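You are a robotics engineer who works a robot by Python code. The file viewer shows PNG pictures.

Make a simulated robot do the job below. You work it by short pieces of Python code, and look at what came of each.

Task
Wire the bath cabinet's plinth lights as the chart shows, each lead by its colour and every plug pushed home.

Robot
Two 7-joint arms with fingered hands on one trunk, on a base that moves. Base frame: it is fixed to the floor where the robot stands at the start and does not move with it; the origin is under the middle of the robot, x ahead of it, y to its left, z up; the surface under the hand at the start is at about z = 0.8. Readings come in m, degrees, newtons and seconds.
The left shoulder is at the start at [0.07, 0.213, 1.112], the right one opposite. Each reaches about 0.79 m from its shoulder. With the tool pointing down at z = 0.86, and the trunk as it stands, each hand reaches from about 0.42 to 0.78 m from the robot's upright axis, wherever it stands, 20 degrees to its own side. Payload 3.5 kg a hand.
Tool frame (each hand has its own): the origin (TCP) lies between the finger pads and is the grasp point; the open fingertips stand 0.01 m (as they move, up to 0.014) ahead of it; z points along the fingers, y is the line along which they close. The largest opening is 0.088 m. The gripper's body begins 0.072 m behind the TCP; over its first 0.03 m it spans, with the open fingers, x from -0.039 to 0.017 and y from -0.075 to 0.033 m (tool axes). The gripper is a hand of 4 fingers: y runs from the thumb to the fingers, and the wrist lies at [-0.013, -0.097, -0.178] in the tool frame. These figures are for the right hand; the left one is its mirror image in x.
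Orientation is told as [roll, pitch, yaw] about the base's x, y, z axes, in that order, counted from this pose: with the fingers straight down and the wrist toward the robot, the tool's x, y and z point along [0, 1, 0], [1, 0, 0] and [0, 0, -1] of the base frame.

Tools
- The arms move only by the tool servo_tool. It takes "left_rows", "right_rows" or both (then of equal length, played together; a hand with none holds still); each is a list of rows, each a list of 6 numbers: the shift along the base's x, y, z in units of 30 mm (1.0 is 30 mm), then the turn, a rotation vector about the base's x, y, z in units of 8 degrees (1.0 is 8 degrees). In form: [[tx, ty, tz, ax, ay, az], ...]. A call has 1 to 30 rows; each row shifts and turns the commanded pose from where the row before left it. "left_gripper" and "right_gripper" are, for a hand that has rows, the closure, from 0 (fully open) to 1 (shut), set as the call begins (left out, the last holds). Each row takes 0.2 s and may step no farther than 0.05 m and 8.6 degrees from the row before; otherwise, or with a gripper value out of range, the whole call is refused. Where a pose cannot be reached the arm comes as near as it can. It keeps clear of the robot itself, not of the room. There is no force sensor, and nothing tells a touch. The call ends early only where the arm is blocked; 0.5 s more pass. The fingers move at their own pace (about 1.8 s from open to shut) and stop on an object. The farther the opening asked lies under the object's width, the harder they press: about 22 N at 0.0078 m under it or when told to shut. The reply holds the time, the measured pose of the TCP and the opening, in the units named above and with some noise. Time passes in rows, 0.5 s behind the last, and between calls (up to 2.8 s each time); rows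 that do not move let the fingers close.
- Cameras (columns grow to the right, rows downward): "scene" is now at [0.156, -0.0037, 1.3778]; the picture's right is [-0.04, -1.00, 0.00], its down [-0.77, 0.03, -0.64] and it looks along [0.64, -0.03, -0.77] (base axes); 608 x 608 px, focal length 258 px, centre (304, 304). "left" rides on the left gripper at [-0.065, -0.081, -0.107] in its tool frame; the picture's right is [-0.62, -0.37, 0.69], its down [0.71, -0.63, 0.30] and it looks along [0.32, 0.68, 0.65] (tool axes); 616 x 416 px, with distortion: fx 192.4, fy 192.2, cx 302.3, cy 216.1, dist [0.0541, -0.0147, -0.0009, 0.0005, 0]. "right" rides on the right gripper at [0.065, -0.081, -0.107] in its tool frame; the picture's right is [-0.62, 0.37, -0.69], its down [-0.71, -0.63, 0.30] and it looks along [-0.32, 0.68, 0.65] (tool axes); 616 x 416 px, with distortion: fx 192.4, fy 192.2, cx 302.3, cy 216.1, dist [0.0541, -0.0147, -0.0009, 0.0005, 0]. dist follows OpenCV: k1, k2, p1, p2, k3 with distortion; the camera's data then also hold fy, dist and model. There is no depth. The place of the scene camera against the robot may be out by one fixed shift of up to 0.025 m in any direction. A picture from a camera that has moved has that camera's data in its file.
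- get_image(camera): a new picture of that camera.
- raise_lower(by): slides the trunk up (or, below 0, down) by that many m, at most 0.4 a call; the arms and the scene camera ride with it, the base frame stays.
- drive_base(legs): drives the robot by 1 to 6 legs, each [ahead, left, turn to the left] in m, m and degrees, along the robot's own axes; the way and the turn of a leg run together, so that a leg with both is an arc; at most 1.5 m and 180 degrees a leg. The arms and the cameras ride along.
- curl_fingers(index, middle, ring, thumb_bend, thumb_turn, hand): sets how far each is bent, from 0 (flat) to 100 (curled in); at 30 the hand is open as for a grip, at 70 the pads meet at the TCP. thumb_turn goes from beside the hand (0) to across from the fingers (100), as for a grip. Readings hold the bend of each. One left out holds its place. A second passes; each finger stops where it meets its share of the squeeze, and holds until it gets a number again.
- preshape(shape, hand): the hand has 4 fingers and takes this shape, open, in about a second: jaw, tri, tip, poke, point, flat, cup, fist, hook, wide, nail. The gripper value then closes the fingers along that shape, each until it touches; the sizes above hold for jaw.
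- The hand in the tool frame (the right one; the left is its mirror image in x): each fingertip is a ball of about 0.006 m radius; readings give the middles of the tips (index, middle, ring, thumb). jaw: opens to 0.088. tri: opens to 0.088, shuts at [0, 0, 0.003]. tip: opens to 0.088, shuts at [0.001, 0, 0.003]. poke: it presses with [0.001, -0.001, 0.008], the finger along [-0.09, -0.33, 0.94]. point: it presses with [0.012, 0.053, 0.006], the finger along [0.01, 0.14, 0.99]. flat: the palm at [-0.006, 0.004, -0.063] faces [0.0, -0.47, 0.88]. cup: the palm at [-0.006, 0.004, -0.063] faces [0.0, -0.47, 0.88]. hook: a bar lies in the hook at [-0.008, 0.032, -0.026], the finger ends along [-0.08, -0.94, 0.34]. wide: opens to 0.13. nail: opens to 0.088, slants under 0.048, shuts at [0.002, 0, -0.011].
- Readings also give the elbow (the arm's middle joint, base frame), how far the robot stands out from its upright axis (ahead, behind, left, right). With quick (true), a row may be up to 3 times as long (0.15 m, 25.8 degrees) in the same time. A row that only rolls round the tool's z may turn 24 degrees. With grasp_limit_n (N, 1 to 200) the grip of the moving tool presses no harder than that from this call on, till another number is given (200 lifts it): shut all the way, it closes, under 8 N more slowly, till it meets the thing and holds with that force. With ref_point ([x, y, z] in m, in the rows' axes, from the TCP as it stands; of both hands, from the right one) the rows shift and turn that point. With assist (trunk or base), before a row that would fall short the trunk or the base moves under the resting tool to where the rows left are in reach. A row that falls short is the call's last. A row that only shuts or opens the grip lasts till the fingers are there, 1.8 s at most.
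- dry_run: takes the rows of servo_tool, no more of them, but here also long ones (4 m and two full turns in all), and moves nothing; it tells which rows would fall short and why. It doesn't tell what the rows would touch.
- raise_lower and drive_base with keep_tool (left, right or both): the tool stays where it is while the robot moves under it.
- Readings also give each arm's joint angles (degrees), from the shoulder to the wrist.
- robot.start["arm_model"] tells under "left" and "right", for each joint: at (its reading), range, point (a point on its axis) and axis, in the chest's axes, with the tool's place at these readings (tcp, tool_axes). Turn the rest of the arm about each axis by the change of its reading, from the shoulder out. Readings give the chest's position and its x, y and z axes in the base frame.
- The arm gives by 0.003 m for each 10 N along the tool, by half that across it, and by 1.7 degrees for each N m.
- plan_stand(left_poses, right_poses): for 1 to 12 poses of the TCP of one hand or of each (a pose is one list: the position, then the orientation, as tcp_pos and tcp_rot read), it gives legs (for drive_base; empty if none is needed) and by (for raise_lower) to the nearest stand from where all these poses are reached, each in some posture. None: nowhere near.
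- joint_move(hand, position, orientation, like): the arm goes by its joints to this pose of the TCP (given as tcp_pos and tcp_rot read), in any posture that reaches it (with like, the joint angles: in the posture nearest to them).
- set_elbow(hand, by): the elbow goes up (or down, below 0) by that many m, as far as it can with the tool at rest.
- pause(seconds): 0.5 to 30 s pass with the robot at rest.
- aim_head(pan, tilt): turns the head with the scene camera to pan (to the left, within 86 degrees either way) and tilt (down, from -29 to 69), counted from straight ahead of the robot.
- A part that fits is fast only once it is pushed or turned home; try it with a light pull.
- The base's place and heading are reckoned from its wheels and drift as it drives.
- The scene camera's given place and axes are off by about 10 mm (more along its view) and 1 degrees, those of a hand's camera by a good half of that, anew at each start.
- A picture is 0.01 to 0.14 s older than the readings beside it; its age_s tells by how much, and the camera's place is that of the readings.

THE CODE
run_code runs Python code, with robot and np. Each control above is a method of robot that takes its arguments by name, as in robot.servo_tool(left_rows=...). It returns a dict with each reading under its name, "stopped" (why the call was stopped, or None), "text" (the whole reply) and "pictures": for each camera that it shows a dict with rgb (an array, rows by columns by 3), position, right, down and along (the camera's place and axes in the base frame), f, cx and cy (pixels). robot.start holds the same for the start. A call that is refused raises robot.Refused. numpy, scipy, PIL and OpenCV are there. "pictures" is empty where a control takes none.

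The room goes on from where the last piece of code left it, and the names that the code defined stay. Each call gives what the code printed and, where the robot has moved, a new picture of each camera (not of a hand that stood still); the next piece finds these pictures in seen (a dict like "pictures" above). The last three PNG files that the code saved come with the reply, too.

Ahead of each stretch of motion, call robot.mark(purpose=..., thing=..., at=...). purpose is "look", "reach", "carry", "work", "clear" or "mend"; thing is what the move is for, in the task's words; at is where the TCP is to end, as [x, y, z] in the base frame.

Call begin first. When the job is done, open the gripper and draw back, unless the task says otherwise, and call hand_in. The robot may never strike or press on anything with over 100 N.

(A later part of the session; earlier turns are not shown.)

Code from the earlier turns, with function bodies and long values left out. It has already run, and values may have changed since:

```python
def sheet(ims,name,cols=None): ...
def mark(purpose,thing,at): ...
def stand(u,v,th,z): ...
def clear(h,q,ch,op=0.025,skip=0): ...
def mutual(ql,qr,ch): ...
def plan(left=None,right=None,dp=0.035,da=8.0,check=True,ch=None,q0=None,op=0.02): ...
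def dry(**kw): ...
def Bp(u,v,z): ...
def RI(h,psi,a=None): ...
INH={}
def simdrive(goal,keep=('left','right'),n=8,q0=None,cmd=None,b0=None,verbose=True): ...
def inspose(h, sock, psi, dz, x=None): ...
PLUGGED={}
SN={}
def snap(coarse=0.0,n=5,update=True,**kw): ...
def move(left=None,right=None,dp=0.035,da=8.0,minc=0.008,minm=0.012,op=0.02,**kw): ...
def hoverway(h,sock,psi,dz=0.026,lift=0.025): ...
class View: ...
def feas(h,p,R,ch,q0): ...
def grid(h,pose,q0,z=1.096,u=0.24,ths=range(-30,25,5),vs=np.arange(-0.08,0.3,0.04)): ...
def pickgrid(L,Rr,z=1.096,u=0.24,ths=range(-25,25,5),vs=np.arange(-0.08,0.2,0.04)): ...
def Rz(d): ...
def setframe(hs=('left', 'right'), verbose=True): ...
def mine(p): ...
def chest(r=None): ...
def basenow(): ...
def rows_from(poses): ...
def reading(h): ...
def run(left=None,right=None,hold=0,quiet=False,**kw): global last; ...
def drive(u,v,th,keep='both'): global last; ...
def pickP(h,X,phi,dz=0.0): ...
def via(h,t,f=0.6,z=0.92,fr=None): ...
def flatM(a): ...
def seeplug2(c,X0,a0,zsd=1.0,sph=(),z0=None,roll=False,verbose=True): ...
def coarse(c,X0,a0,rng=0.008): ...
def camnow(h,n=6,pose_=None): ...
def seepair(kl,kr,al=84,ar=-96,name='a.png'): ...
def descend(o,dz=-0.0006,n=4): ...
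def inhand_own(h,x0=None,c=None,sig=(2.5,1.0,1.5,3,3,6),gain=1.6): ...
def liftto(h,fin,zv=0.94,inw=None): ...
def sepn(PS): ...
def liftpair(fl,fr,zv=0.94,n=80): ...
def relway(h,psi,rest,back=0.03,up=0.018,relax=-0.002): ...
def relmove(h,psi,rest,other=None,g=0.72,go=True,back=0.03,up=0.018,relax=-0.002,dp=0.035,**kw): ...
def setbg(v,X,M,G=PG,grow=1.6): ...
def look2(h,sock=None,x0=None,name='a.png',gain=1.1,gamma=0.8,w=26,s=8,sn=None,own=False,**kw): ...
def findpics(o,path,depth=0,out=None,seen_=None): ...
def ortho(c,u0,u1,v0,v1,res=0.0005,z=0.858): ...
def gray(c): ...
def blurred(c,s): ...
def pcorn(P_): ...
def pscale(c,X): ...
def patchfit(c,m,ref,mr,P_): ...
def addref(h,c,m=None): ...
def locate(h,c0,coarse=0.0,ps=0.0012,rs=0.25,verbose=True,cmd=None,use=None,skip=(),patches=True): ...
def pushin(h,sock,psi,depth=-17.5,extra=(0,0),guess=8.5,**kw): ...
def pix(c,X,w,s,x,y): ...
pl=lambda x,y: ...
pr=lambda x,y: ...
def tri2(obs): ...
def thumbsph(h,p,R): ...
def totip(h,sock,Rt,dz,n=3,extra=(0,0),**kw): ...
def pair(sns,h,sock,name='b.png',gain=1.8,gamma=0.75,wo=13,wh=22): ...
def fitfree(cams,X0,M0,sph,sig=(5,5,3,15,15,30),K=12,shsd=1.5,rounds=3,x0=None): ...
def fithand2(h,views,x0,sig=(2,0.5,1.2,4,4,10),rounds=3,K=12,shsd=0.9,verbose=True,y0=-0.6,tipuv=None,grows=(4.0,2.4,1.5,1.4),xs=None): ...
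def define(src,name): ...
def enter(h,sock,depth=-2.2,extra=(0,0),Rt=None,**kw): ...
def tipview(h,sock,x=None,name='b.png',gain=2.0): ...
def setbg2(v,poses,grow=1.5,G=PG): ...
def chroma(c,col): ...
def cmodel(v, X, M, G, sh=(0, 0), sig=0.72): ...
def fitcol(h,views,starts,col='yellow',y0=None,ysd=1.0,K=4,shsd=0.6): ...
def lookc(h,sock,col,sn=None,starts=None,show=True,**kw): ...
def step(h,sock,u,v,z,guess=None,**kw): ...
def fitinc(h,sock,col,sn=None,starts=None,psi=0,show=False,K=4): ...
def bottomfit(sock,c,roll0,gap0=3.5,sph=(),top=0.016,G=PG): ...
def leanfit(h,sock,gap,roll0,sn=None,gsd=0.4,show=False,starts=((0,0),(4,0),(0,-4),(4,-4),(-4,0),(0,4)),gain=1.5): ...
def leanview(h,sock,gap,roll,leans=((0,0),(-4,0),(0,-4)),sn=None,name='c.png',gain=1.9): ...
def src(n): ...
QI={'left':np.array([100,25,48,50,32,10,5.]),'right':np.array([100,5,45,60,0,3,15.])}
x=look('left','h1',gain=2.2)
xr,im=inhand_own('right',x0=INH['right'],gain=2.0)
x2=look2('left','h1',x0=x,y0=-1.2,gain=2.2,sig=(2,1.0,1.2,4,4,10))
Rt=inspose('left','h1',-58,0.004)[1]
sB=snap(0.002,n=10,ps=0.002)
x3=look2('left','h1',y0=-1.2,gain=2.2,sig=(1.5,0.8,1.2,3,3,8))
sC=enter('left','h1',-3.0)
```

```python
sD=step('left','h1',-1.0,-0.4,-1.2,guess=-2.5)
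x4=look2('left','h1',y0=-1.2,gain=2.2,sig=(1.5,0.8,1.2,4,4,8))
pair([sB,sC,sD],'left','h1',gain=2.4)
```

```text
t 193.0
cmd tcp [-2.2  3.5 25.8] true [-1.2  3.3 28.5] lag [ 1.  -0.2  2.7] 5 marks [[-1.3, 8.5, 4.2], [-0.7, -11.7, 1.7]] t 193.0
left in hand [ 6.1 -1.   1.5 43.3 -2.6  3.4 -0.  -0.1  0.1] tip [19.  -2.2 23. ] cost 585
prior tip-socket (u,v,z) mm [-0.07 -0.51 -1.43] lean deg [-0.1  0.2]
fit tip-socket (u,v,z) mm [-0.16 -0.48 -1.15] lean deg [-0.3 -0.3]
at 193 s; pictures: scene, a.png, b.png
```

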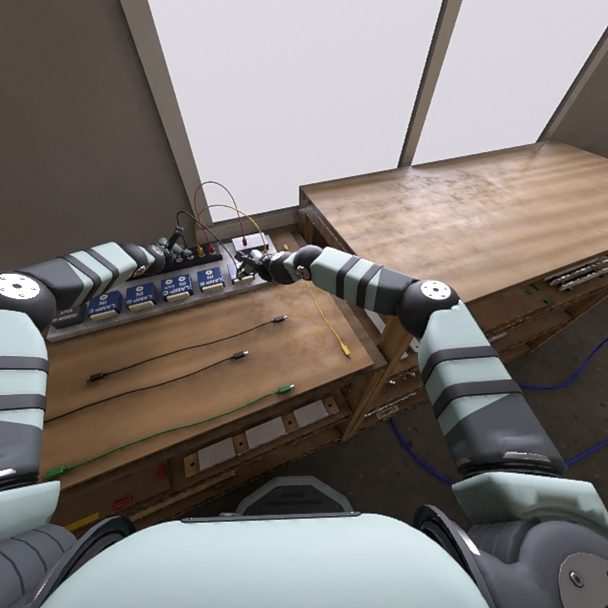

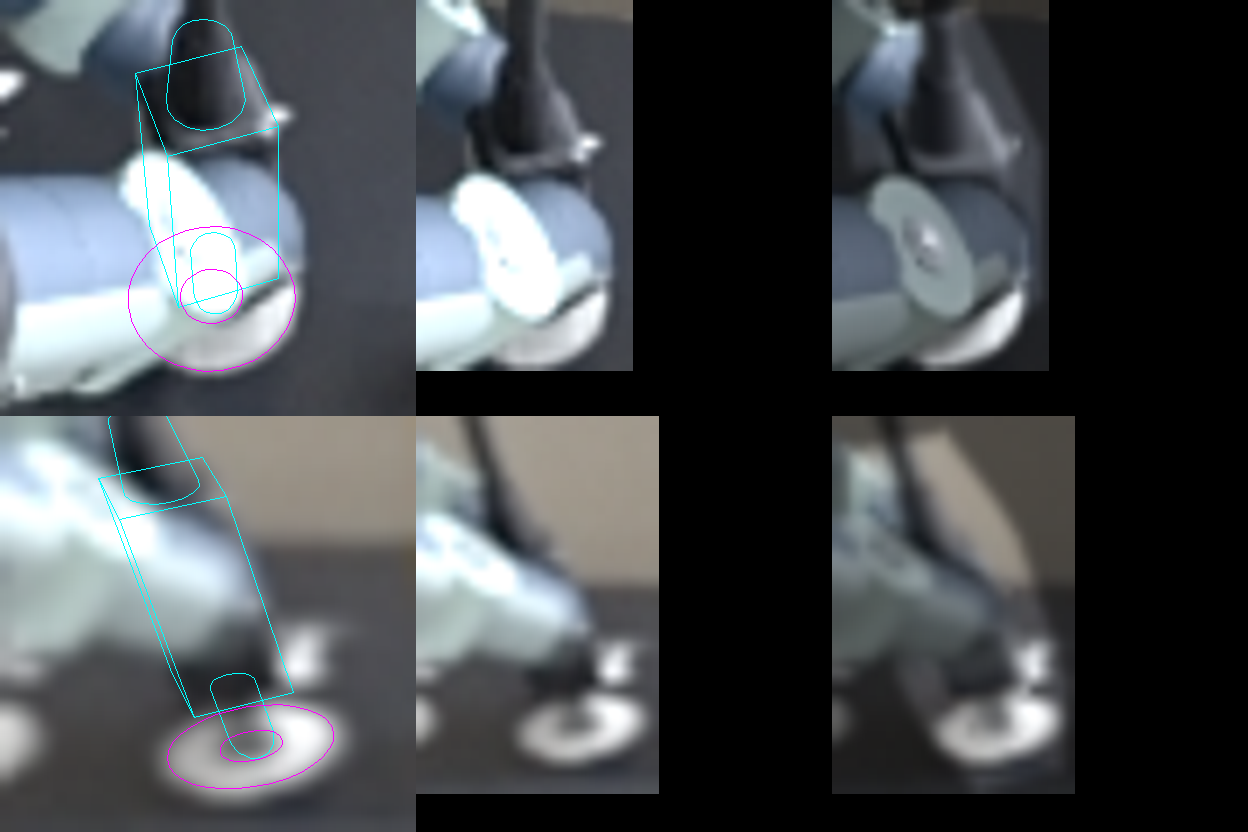

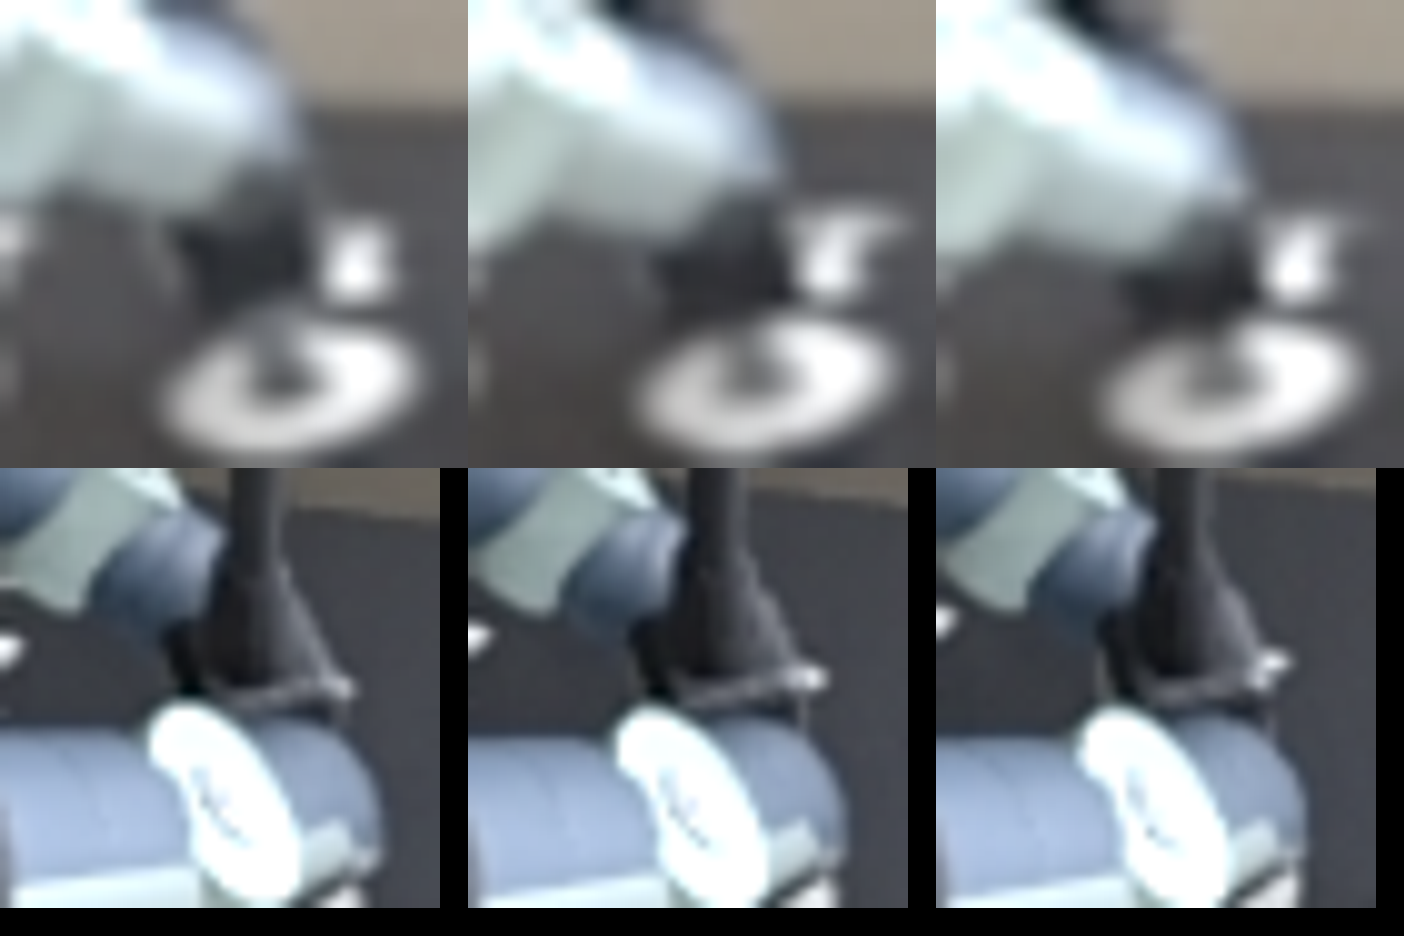

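```python
define('''
def run(left=None,right=None,hold=0,quiet=False,only=None,**kw):
    global last
    PS={'left':left or [CMD['left']],'right':right or [CMD['right']]}
    RW={h:rows_from(PS[h]) for h in PS};n=max(len(RW['left']),len(RW['right']))+hold
    for h in RW: RW[h]+=[[0.]*6]*(n-len(RW[h]))
    for i in range(0,n,30):
        a=dict(kw) if i==0 else {}
        r=robot.servo_tool(**{h+'_rows':RW[h][i:i+30] for h in RW if only in(None,h)},**a)
        if r['stopped']: print('STOPPED',r['stopped']);print(r['text'][:600]);break
    last=r
    for h in PS:
        CMD[h]=PS[h][-1]
        if not quiet:
            p,R=reading(h);print(h,'cmd B',toB(CMD[h][0]).round(4),'read-cmd',((p-CMD[h][0])*1000).round(1),'rot',np.degrees(Rot.from_matrix(R@CMD[h][1].T).as_rotvec()).round(1),'tips',(np.array(r[h+'_fingertips'])[[0,3]]*1000).round(1).tolist(),'q',np.round(r[h+'_joint angles']).astype(int).tolist())
    print('t',r['time']);return r
''','run')
sE=step('left','h1',-0.5,0,-3.5,guess=-2.5,only='left',left_gripper=1,grasp_limit_n=16)
x4=look2('left','h1',x0=x4,y0=-1.2,gain=2.2,sig=(1.5,0.8,1.2,4,4,8))
pair([sC,sD,sE],'left','h1',gain=2.4)
```

```text
t 194.2
cmd tcp [-2.7  3.5 22.3] true [-2.3  3.2 26.3] lag [ 0.4 -0.3  4. ] 4 marks [[-1.9, 6.4, 3.5], [1.2, -10.3, 2.5]] t 194.2
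left in hand [ 5.9 -1.1  1.6 44.4 -2.7  6.3 -0.1 -0.1  0. ] tip [18.4 -2.3 23.3] cost 774
prior tip-socket (u,v,z) mm [-1.11 -0.67 -3.64] lean deg [-0.  0.]
fit tip-socket (u,v,z) mm [-0.99 -1.2  -3.11] lean deg [ 0.3 -1.5]
at 195 s; pictures: scene, a.png, b.png
```

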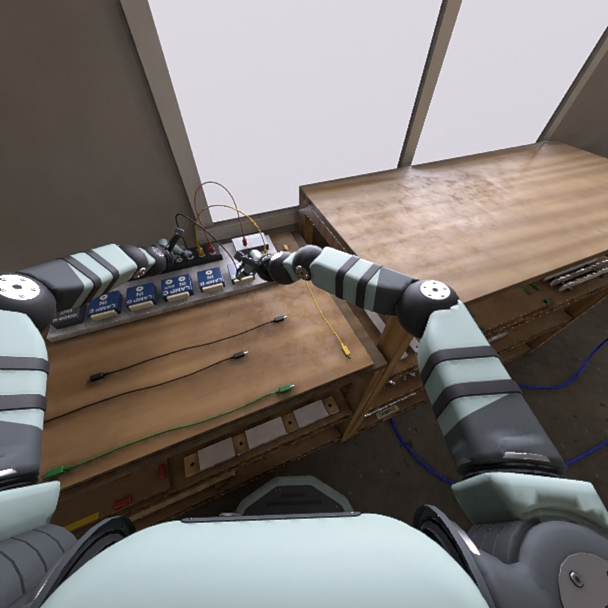

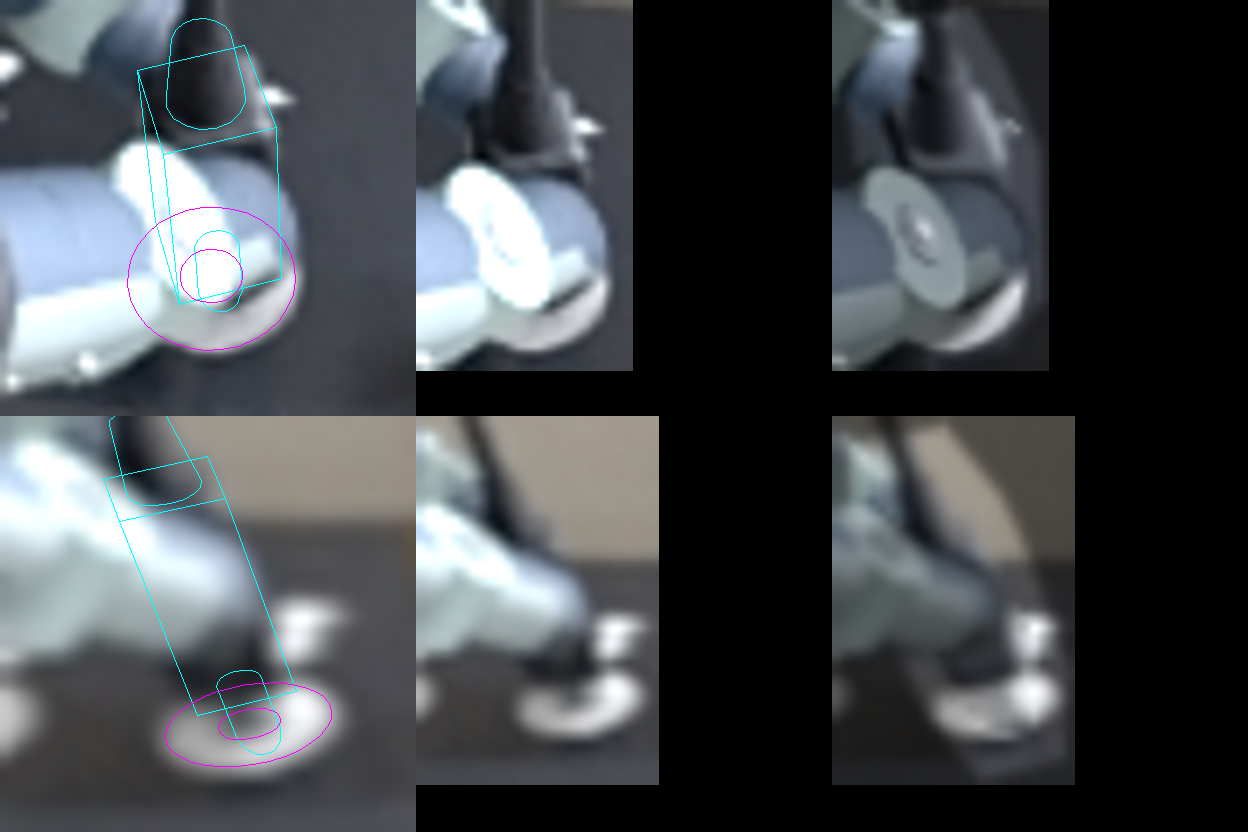

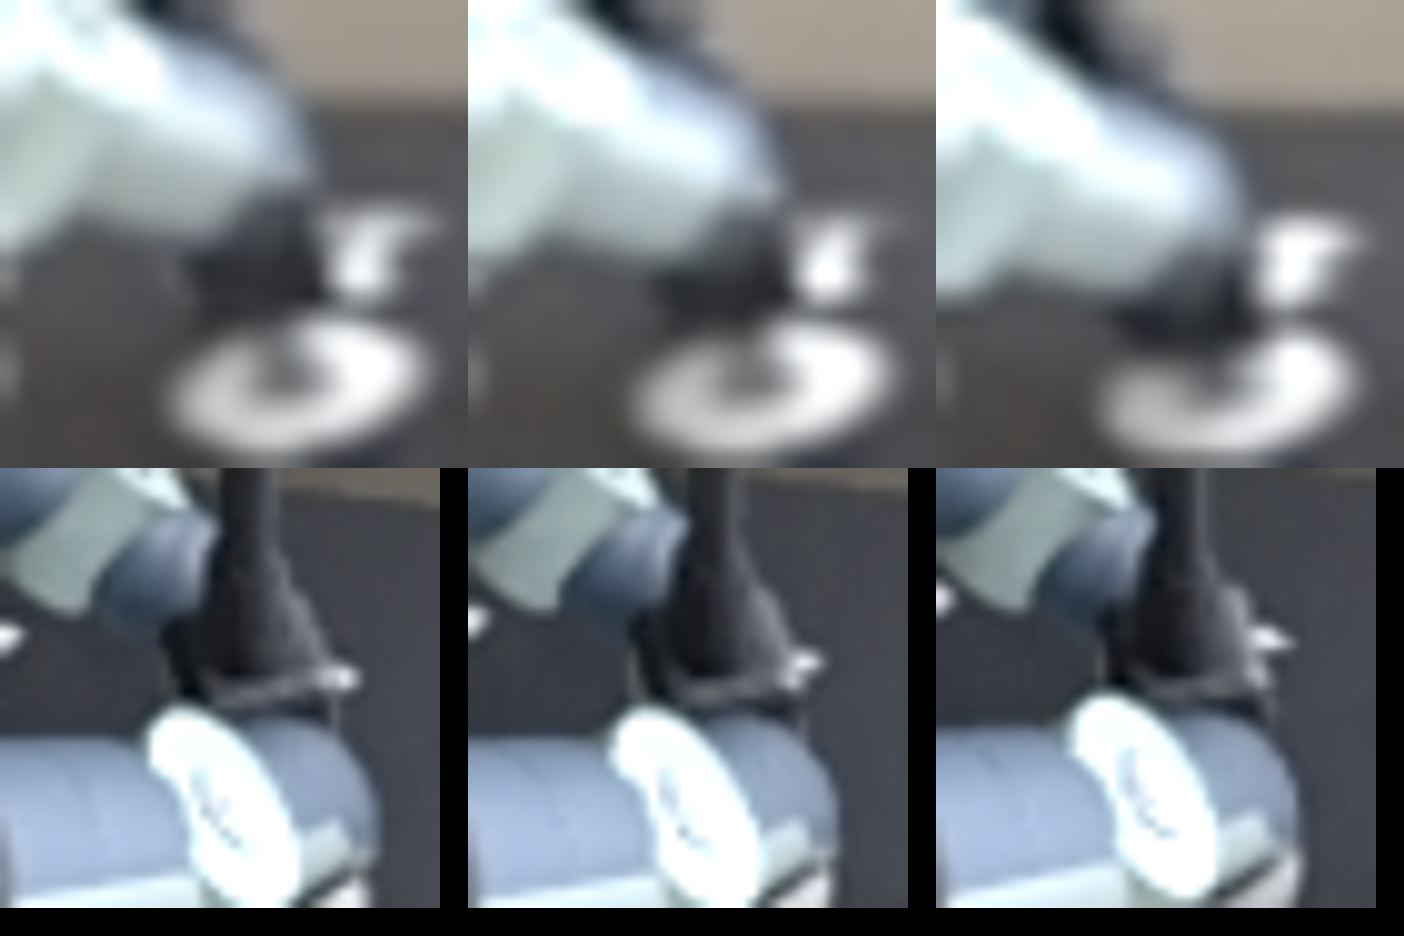

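```python
sF=step('left','h1',0.2,0.4,-11.0,guess=-5,only='left',left_gripper=1,grasp_limit_n=22)
x5=look2('left','h1',x0=x4,y0=-1.2,gain=2.2,sig=(1.5,0.8,1.2,4,4,8))
pair([sD,sE,sF],'left','h1',gain=2.4)
```

```text
t 195.5
cmd tcp [-2.5  3.9 11.3] true [-0.7  3.7 19.4] lag [ 1.8 -0.2  8.1] 5 marks [[-1.5, 7.0, 4.4], [-0.9, -10.5, 2.3]] t 195.5
left in hand [ 5.3 -1.   2.  44.4 -2.7  7.3  0.  -0.1  0. ] tip [17.7 -2.2 23.2] cost 1352
prior tip-socket (u,v,z) mm [  0.65  -0.24 -10.54] lean deg [ 0.2 -0. ]
fit tip-socket (u,v,z) mm [ 1.07 -1.08 -9.41] lean deg [ 0.6 -1.6]
at 196 s; pictures: scene, left, a.png, b.png
```

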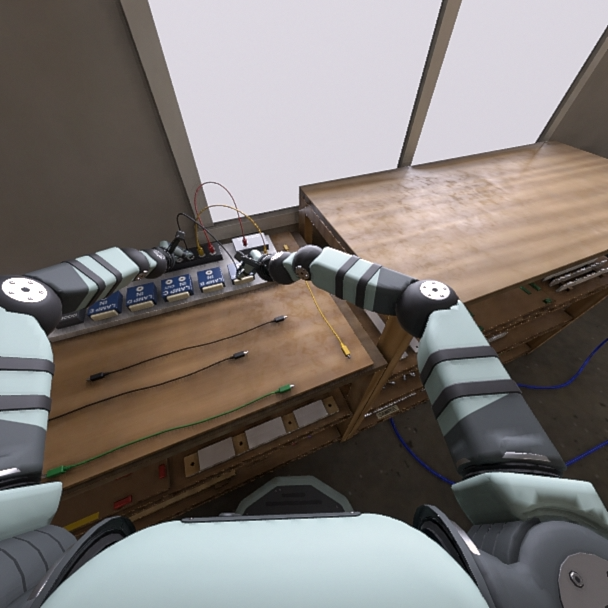

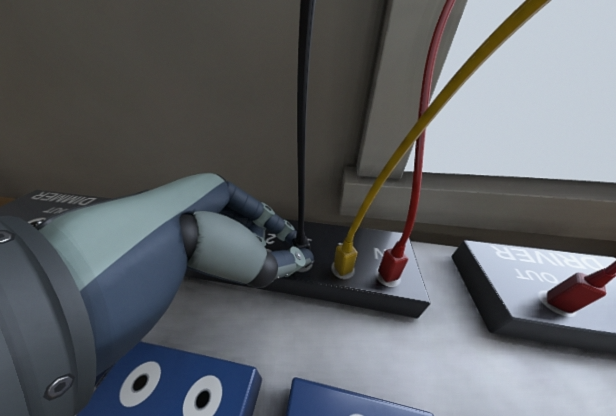

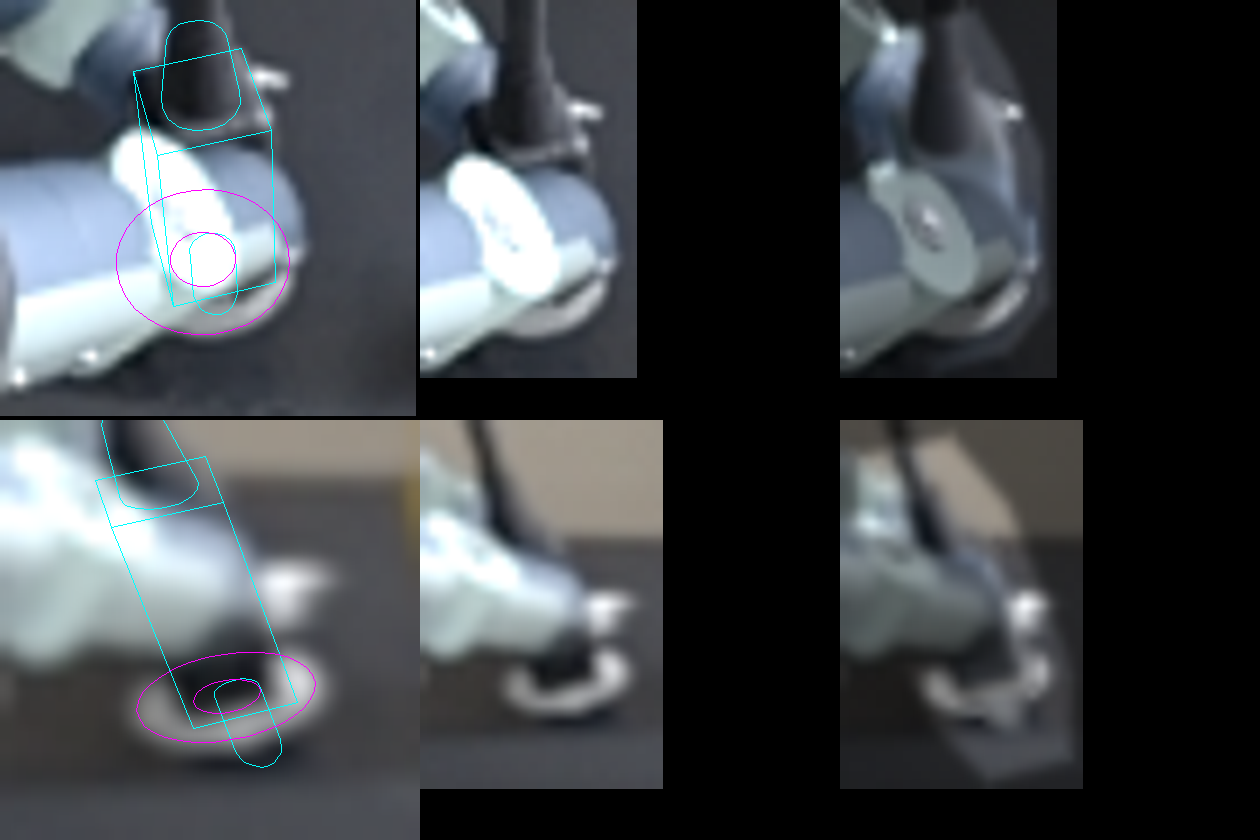

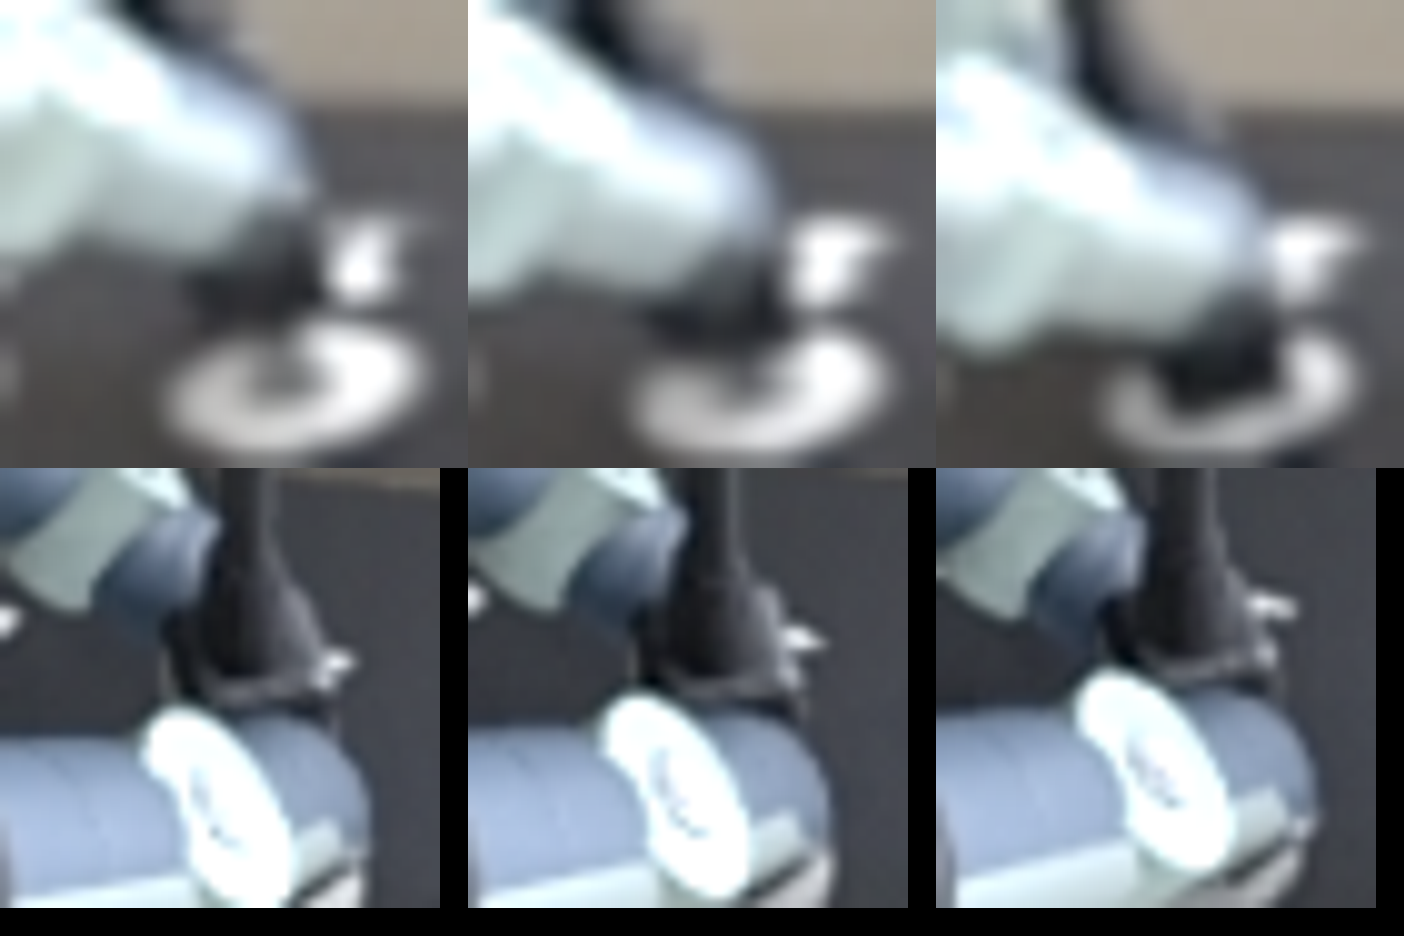

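```python
ims=[]
sp=thumbsph('left',SN['left']['p'],SN['left']['R'])
g,v=bottomfit('h1',SN['right']['c'],-65,sph=sp);ims+=v.show(gain=2)
g,v=bottomfit('L',SN['right']['c'],-57);ims+=v.show(gain=2)
g,v=bottomfit('IN',SN['right']['c'],-66);ims+=v.show(gain=2)
g,v=bottomfit('h1',sE['right']['c'],-65,sph=thumbsph('left',sE['left']['p'],sE['left']['R']));ims+=v.show(gain=2)
sheet(ims,'a.png',4)
leanview('left','h1',1.0,-65,leans=((0,0),(3,0)))
```

```text
h1 [(190, [0.2, -0.1, 0.0, -67.2, 0.1, 0.0, 0.7]), (211, [3.7, -0.1, 0.2, -71.9, 0.1, -0.1, 0.7]), (213, [4.3, -0.0, 0.1, -64.0, 0.1, -0.1, 0.7])]
L [(195, [0.5, 0.1, 0.7, -61.5, -0.0, 0.0, 0.7]), (207, [3.3, -0.1, 0.9, -54.9, 0.0, -0.0, 0.7]), (207, [3.6, -0.1, 1.1, -53.9, 0.0, -0.0, 0.7])]
IN [(188, [3.1, -0.0, 1.1, -72.9, 0.1, -0.1, 0.7]), (188, [3.2, -0.1, 1.1, -72.9, 0.1, -0.1, 0.7]), (190, [1.9, -0.4, 1.0, -72.5, 0.0, -0.0, 0.7])]
h1 [(260, [5.8, 0.1, -0.3, -61.1, -0.1, 0.0, 0.7]), (260, [5.8, 0.3, -0.3, -61.6, -0.1, 0.0, 0.7]), (340, [1.7, -0.2, -0.1, -64.1, 0.0, 0.1, 0.7])]
at 196 s; pictures: a.png, c.png
```

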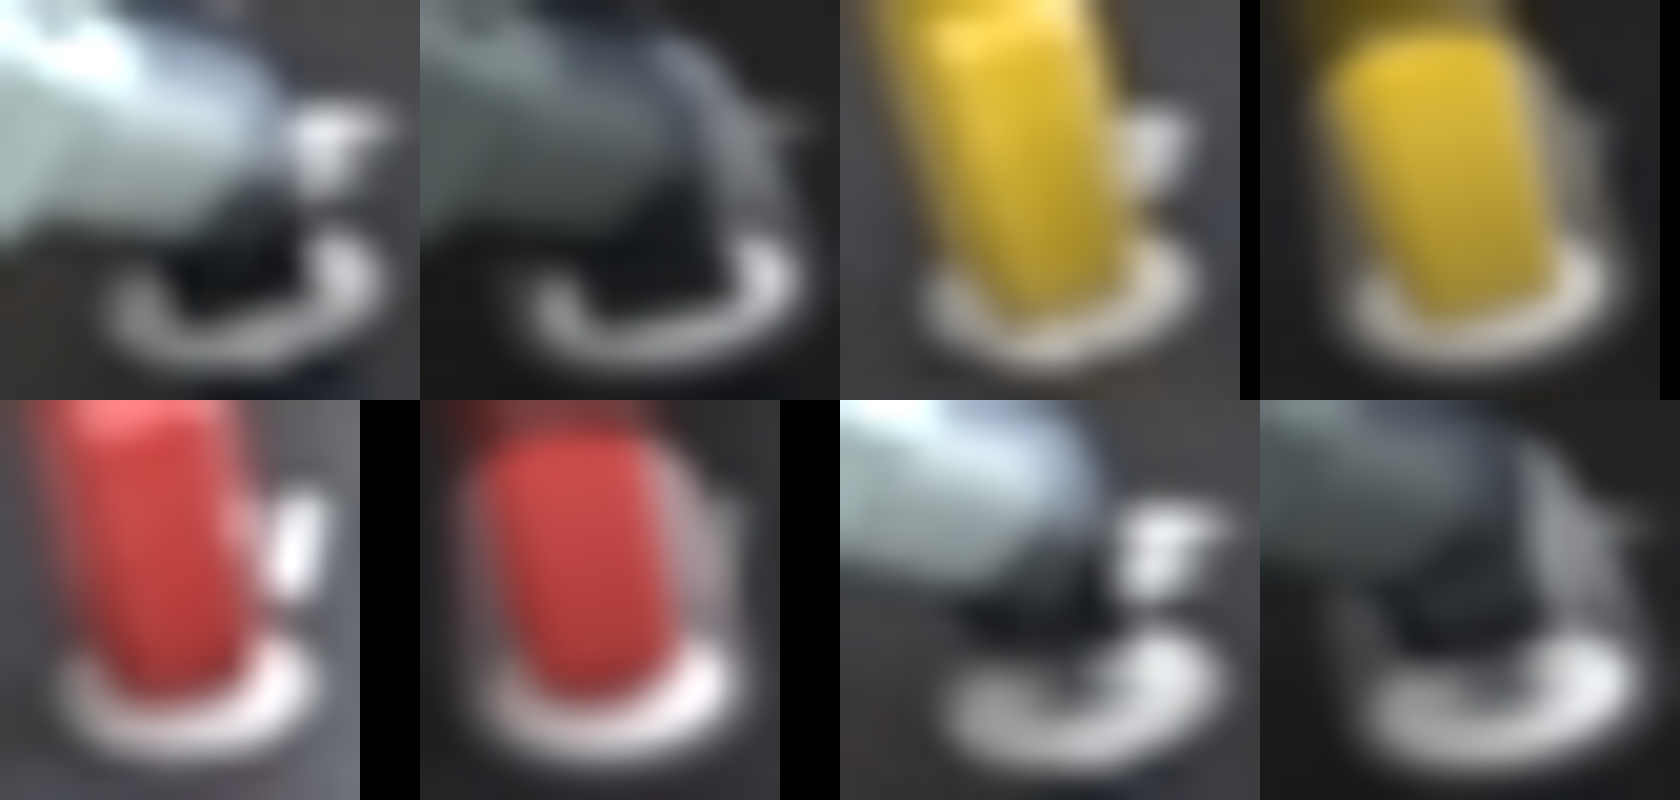

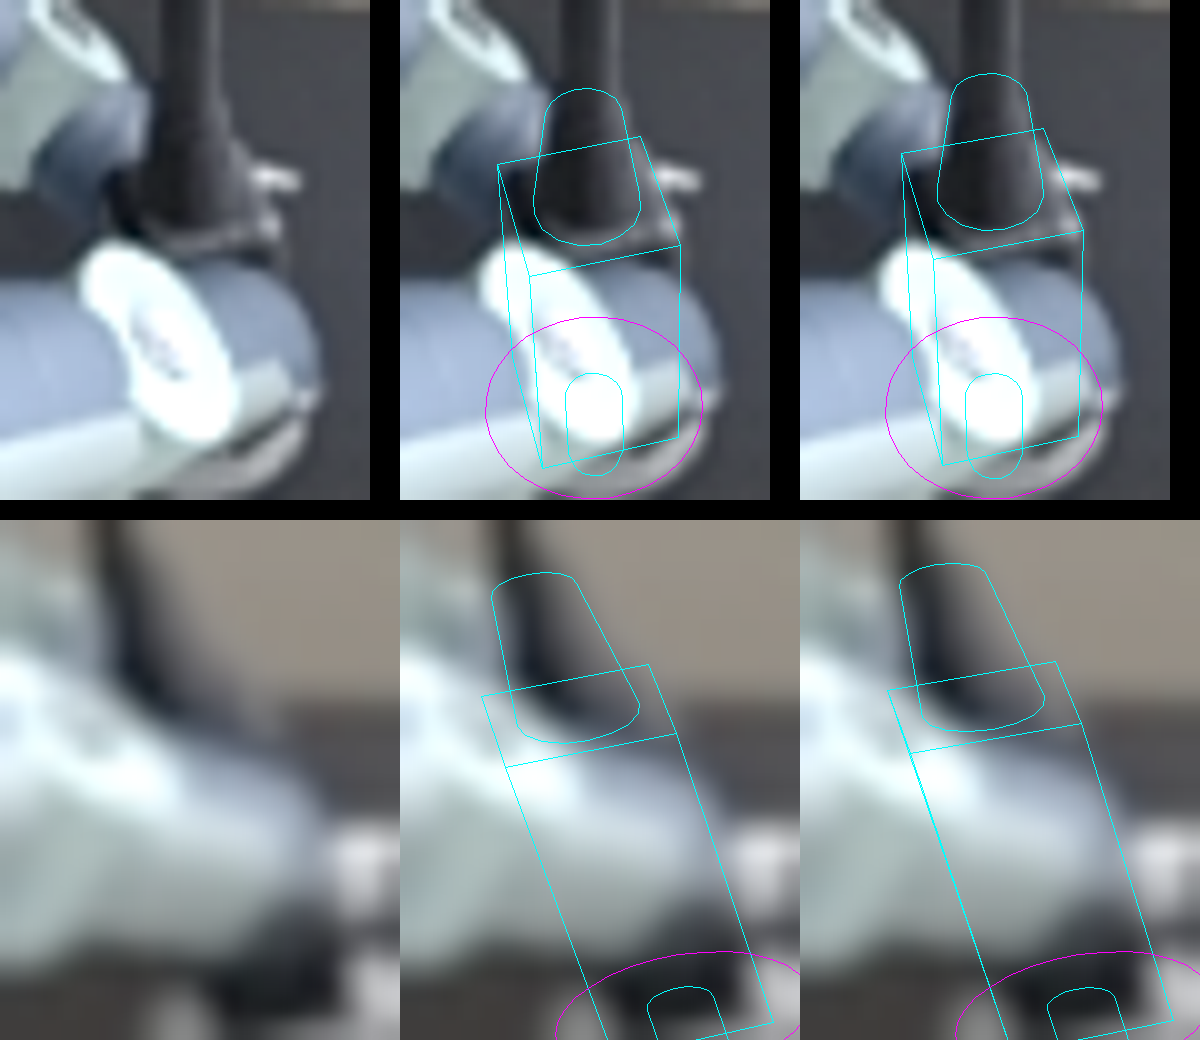

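```python
sG=step('left','h1',0.6,-0.1,12.5,guess=2.2,only='left')
pair([sE,sF,sG],'left','h1',gain=2.4)
fo=(Bp(0.945,0.105,0.905),RI('left',-85))
for goal in ((0.238,0.05,-5,1.097),(0.238,0.03,-3,1.097)):
    ch=stand(*goal);a=feas('left',*fo,ch,QI['left']);b=feas('right',*inspose('right','B',60,-0.008),ch,QI['right']);print(goal,a,b,mutual(a[1],b[1],ch),clear('left',a[1],ch,skip=2),clear('right',b[1],ch,skip=2))
pickgrid('bL','bR',vs=np.arange(0,0.13,0.04),ths=range(-15,10,5))
insgrid('right','A',(20,30,40,50),np.arange(0,0.13,0.04),range(-15,10,5))
```

```text
t 196.7
cmd tcp [-1.9  3.8 23.8] true [-0.9  2.8 22. ] lag [ 1.  -1.  -1.8] 5 marks [[-1.6, 8.2, 4.2], [1.2, -11.5, 1.9]] t 196.7
(0.238, 0.05, -5, 1.097) (np.True_, array([100.4743,  31.2371,  54.4749,  68.2087,   6.7656,  -7.0691, -10.1119]), np.float64(52.237136051865804)) (np.True_, array([98.4603,  8.0663, 42.0429, 55.1171,  6.9481,  8.6366, 17.0254]), np.float64(29.06626608677464)) 0.131 (0.038, 'mods', 7) (0.011, 'mods', 7)
(0.238, 0.03, -3, 1.097) (np.True_, array([ 99.6953,  29.9952,  54.6902,  65.4143,   6.1313, -10.0887, -11.029 ]), np.float64(50.99519221929128)) (np.True_, array([99.3567,  8.903 , 42.2659, 57.7979,  8.4888, 11.3254, 18.2194]), np.float64(29.902972251277326)) 0.131 (0.038, 'mods', 7) (0.011, 'mods', 7)
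     th         -15         -10          -5           0           5
v  0.00  17   3  19  18   3  17  18   6  18  15  12  18  10  11  18
v  0.04  14   5  20  15   7  19  14  12  19  10  15  19   5  14  19
v  0.08  12   7  22  12  12  22   9  17  23   5  19  23   3  17  21
v  0.12  10  11  28   9  17  28   4  22  28   3  24  27   .  23  29
right A psis (20, 30, 40, 50)
     th               -15               -10                -5                 0                 5
v  0.00 |   3   3   8  12 |   3  12  18  22 |  13  21  27  30 |  22  29  35  38 |  29  37  42  44
v  0.04 |   3   8  14  16 |  11  18  23  26 |  20  27  32  35 |  28  35  40  43 |  32  41  44  49
v  0.08 |   6  14  18  20 |  16  23  28  30 |  26  32  36  39 |  34  39  42  47 |  38  44  49  54
v  0.12 |  11  18  22  23 |  22  28  32  34 |  31  37  40  43 |  38  43  47  51 |  41  47  54  58
at 197 s; pictures: scene, b.png
```

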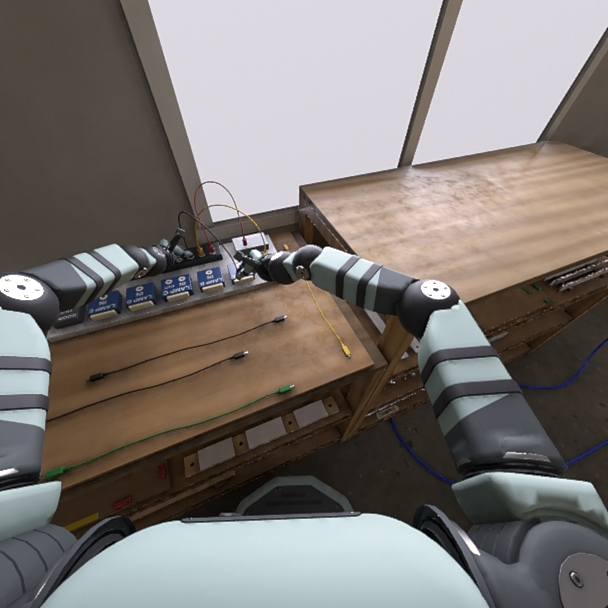

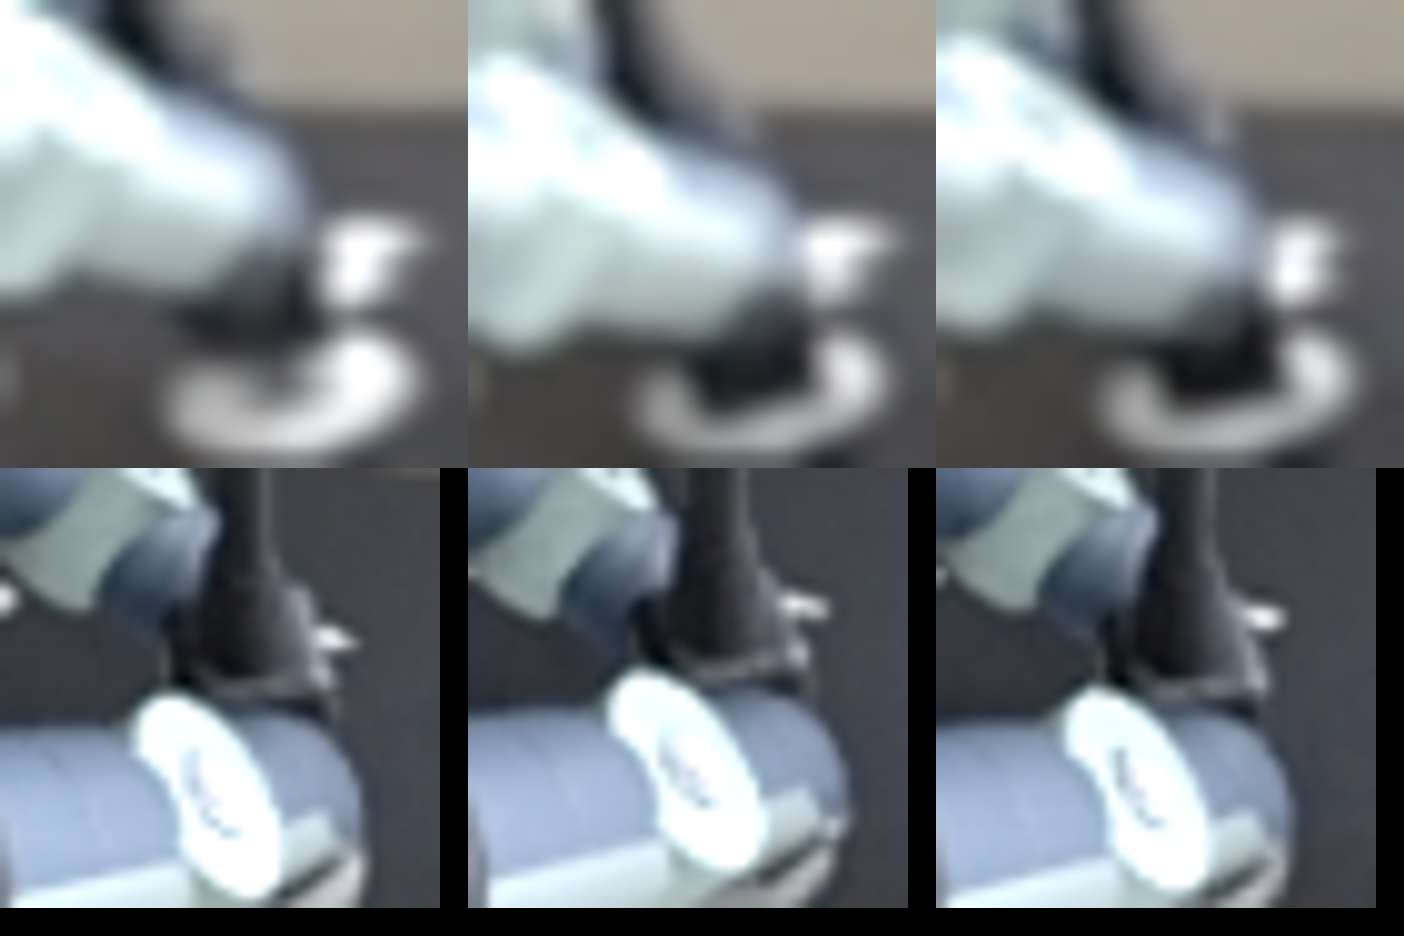

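```python
PLUGGED['h1']='black'
mark('clear','black lead plug in hub socket 1',fo[0])
PS=relmove('left',-58,[(Bp(0.99,0.075,0.915),RI('left',-73)),fo],back=0.03,up=0.02,relax=-0.001)
setframe()
simdrive((0.238,0.055,-5,1.097))
```

```text
left rows 6 ikerr [0.    0.001] clear (0.023, 'mods', 7, 1) end (0.038, 'mods', 7) q [125, 60, 21, 85, -6, -9, -11] min [102, 28, 21, 56, -6, -9, -11] max [125, 60, 36, 85, 13, 14, 21]
mutual (0.138, 0)
every row is in reach
left cmd B [0.945 0.105 0.905] read-cmd [-1.   1.2  3.2] rot [-0.4  0.1 -0.1] tips [[-0.3, 18.6, 3.2], [-0.3, -18.6, 2.7]] q [126, 61, 22, 86, -4, -9, -12]
right cmd B [ 0.8944 -0.124   0.9038] read-cmd [-0.4  0.3  0.9] rot [-0.  -0.1  0. ] tips [[0.5, 10.6, 2.8], [-0.6, -10.9, 2.2]] q [87, 8, 84, 66, 27, 15, -18]
t 198.9
frame yaw -0.04 off at hands [[0.5, -1.0, 3.3], [1.0, -1.9, 1.0]] base [  0.239  -0.031 -19.658   1.1  ]
 drive left err 0.0 (0.038, 'mods', 7, np.float64(0.0)) [106.  26.  39.  68.  -4.  -7.   2.]
 drive right err 0.0 (0.052, 'mods', 7, np.float64(0.0)) [ 88.  42.  83.  84.  26.  14. -20.]
at 199 s; pictures: scene, left
```

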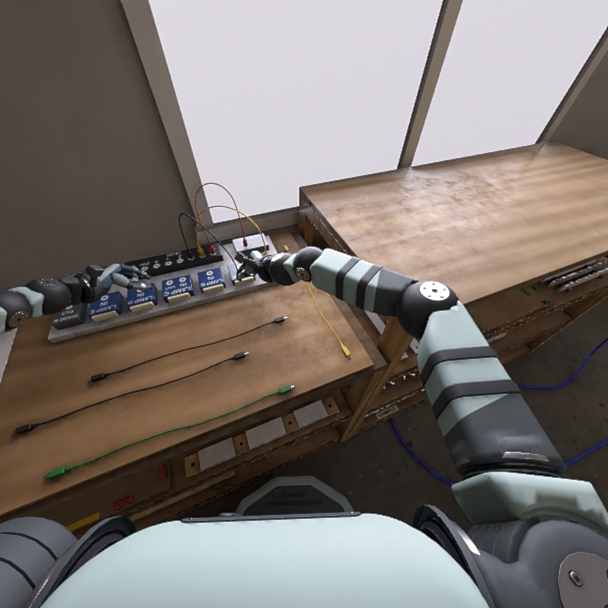

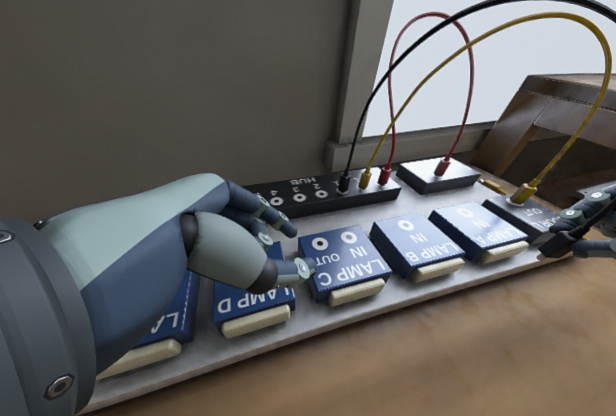

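```python
fr=inspose('right','B',60,0.02)
mark('carry','black lead: right plug to LAMP B IN',fr[0])
drive(0.238,0.055,-5)
sA=snap(0.008,n=6,ps=0.005,rs=0.6)
setframe()
xr,im=inhand_own('right',x0=INH['right'],gain=2.0);sheet([im],'b.png')
PS=plan(right=hoverway('right','B',60,0.02,0.012));dry(**PS)
```

```text
drive [-0.019  0.085] 14.7 t 201.6 stopped None [ 0.238  0.053 -5.658  1.1  ]
  left moved [-0.  -7.1  1.7] [-0.5  0.2 -0.5] q [108.3, 27.0, 37.1, 71.7, -5.1, -5.3, 2.3]
  right moved [-1.4 -7.3 -1.6] [ 0.1 -0.2 -0.2] q [87.0, 43.3, 84.7, 86.2, 25.6, 15.4, -20.7]
left loc d [-0.1 -3.9  3.9] [-0.55  0.11 -0.28] sd [0.3  0.31 0.54] Co Ci B h4 h3 h2 cot cit bt h1t cin-1 dn+1 hubn-1 rms 0.22
right loc d [-1.6 -5.6  0.1] [ 0.16 -0.09 -0.08] sd [0.32 0.17 0.38] Co Ci B R DIM h4 h3 h2 dt cot cit bt rt h4t h3t h2t bn-1 bn+1 cin-1 cin+1 dn-1 hubn-1 rms 0.09
frame yaw -0.23 off at hands [[1.3, -4.7, -0.1], [1.5, -3.3, 0.4]] base [ 0.237  0.053 -5.473  1.1  ]
right [ 6.1  0.8 -0.4 37.8 -2.1  1.4] -314
right rows 5 ikerr [0.    0.001] clear (0.039, 'mods', 7, 5) end (0.039, 'mods', 7) q [86, 18, 85, 57, 24, 17, -18] min [86, 18, 85, 57, 24, 15, -21] max [88, 43, 86, 85, 27, 18, -18]
mutual (0.124, 5)
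every row is in reach
at 202 s; pictures: scene, right, left, b.png
```

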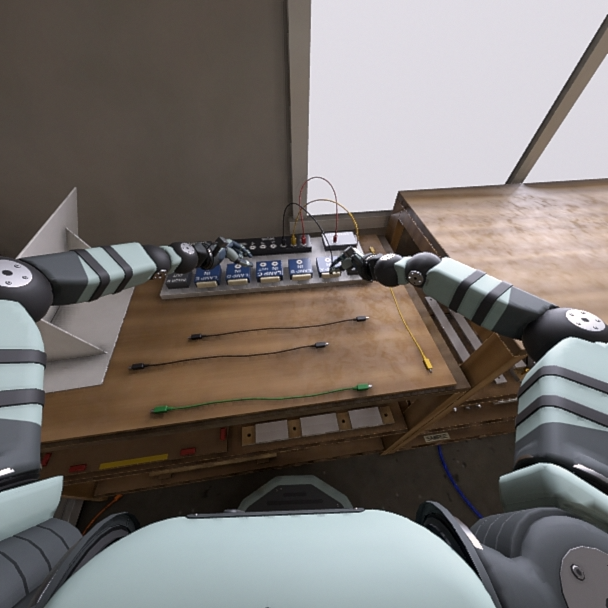

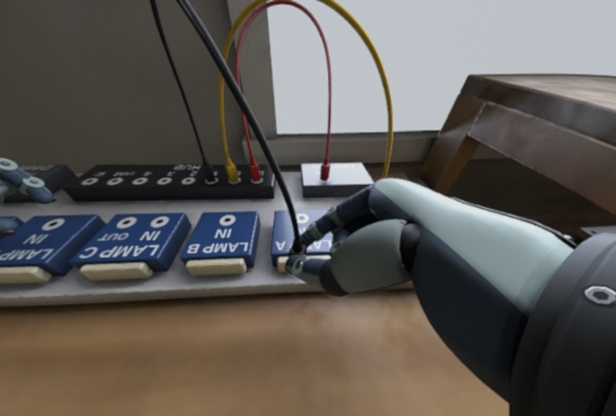

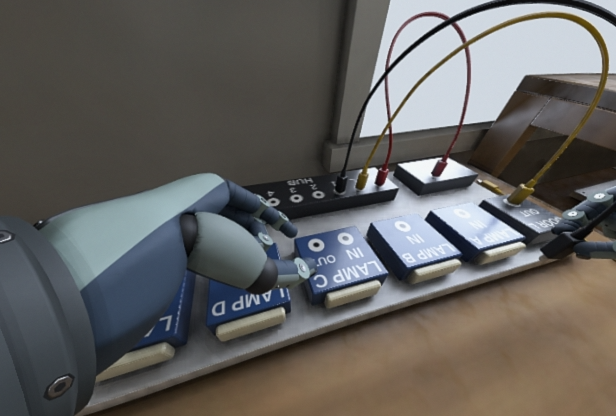

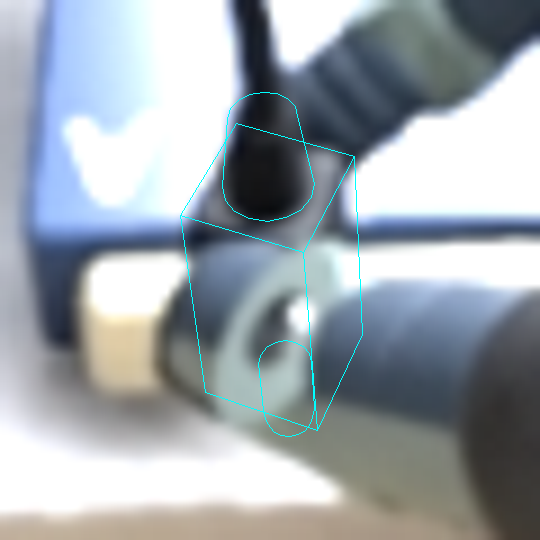

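```python
xA=look2('right',None,x0=xr,y0=0.0,gain=1.6,sig=(2,1.0,1.2,4,4,10),name='c.png')
INH['right']=xA
ok=move(right=hoverway('right','B',60,0.02,0.012),only='right')
sB=snap(0.004,n=8,ps=0.003)
x2=look2('right','B',x0=xA,y0=0.0,gain=1.6,sig=(2,1.0,1.2,4,4,10))
```

```text
right in hand [ 8.1  1.8  1.  42.7  0.4 -0.8  0.2 -0.5  0.2] tip [-21.1   2.   23.8] cost 3988
right rows 5 ikerr [0.    0.001] clear (0.043, 'mods', 7, 5) end (0.043, 'mods', 7) q [88, 16, 85, 55, 29, 15, -17] min [87, 16, 85, 55, 26, 15, -21] max [89, 43, 86, 85, 30, 17, -16]
mutual (0.125, 5)
every row is in reach
left cmd B [0.9449 0.1011 0.9089] read-cmd [0.1 0.2 0.2] rot [ 0.  -0.   0.1] tips [[-0.3, 18.6, 3.2], [-0.3, -18.6, 2.7]] q [108, 27, 37, 72, -5, -5, 2]
right cmd B [ 0.9774 -0.047   0.9097] read-cmd [0.1 1.7 1.3] rot [ 0.1  0.1 -0. ] tips [[1.0, 12.2, 2.5], [-0.9, -8.6, 0.7]] q [88, 17, 84, 57, 29, 15, -15]
t 203.3
left loc d [0.2 1.1 0.1] [-0.04 -0.03  0.03] sd [0.29 0.27 0.46] Co Ci B h3 h2 cit cin-1 dn+1 rms 0.16
right loc d [0.2 2.  1.4] [ 0.18  0.21 -0.03] sd [0.16 0.13 0.37] Co Ci B R DIM h4 h3 h2 cot cit h4t h2t bn+1 cin-1 cin+1 dimmern-1 hubn-1 rms 0.11
right in hand [ 7.9  0.8  1.8 44.  -0.1  1.4  0.1  0.2  0.1] tip [-19.9   0.8  24.7] cost 2156
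prior tip-socket (u,v,z) mm [ 0.02  2.12 21.41] lean deg [-0.2  0.2]
fit tip-socket (u,v,z) mm [-0.32  3.97 21.71] lean deg [-0.   1.6]
at 203 s; pictures: scene, right, c.png, a.png
```

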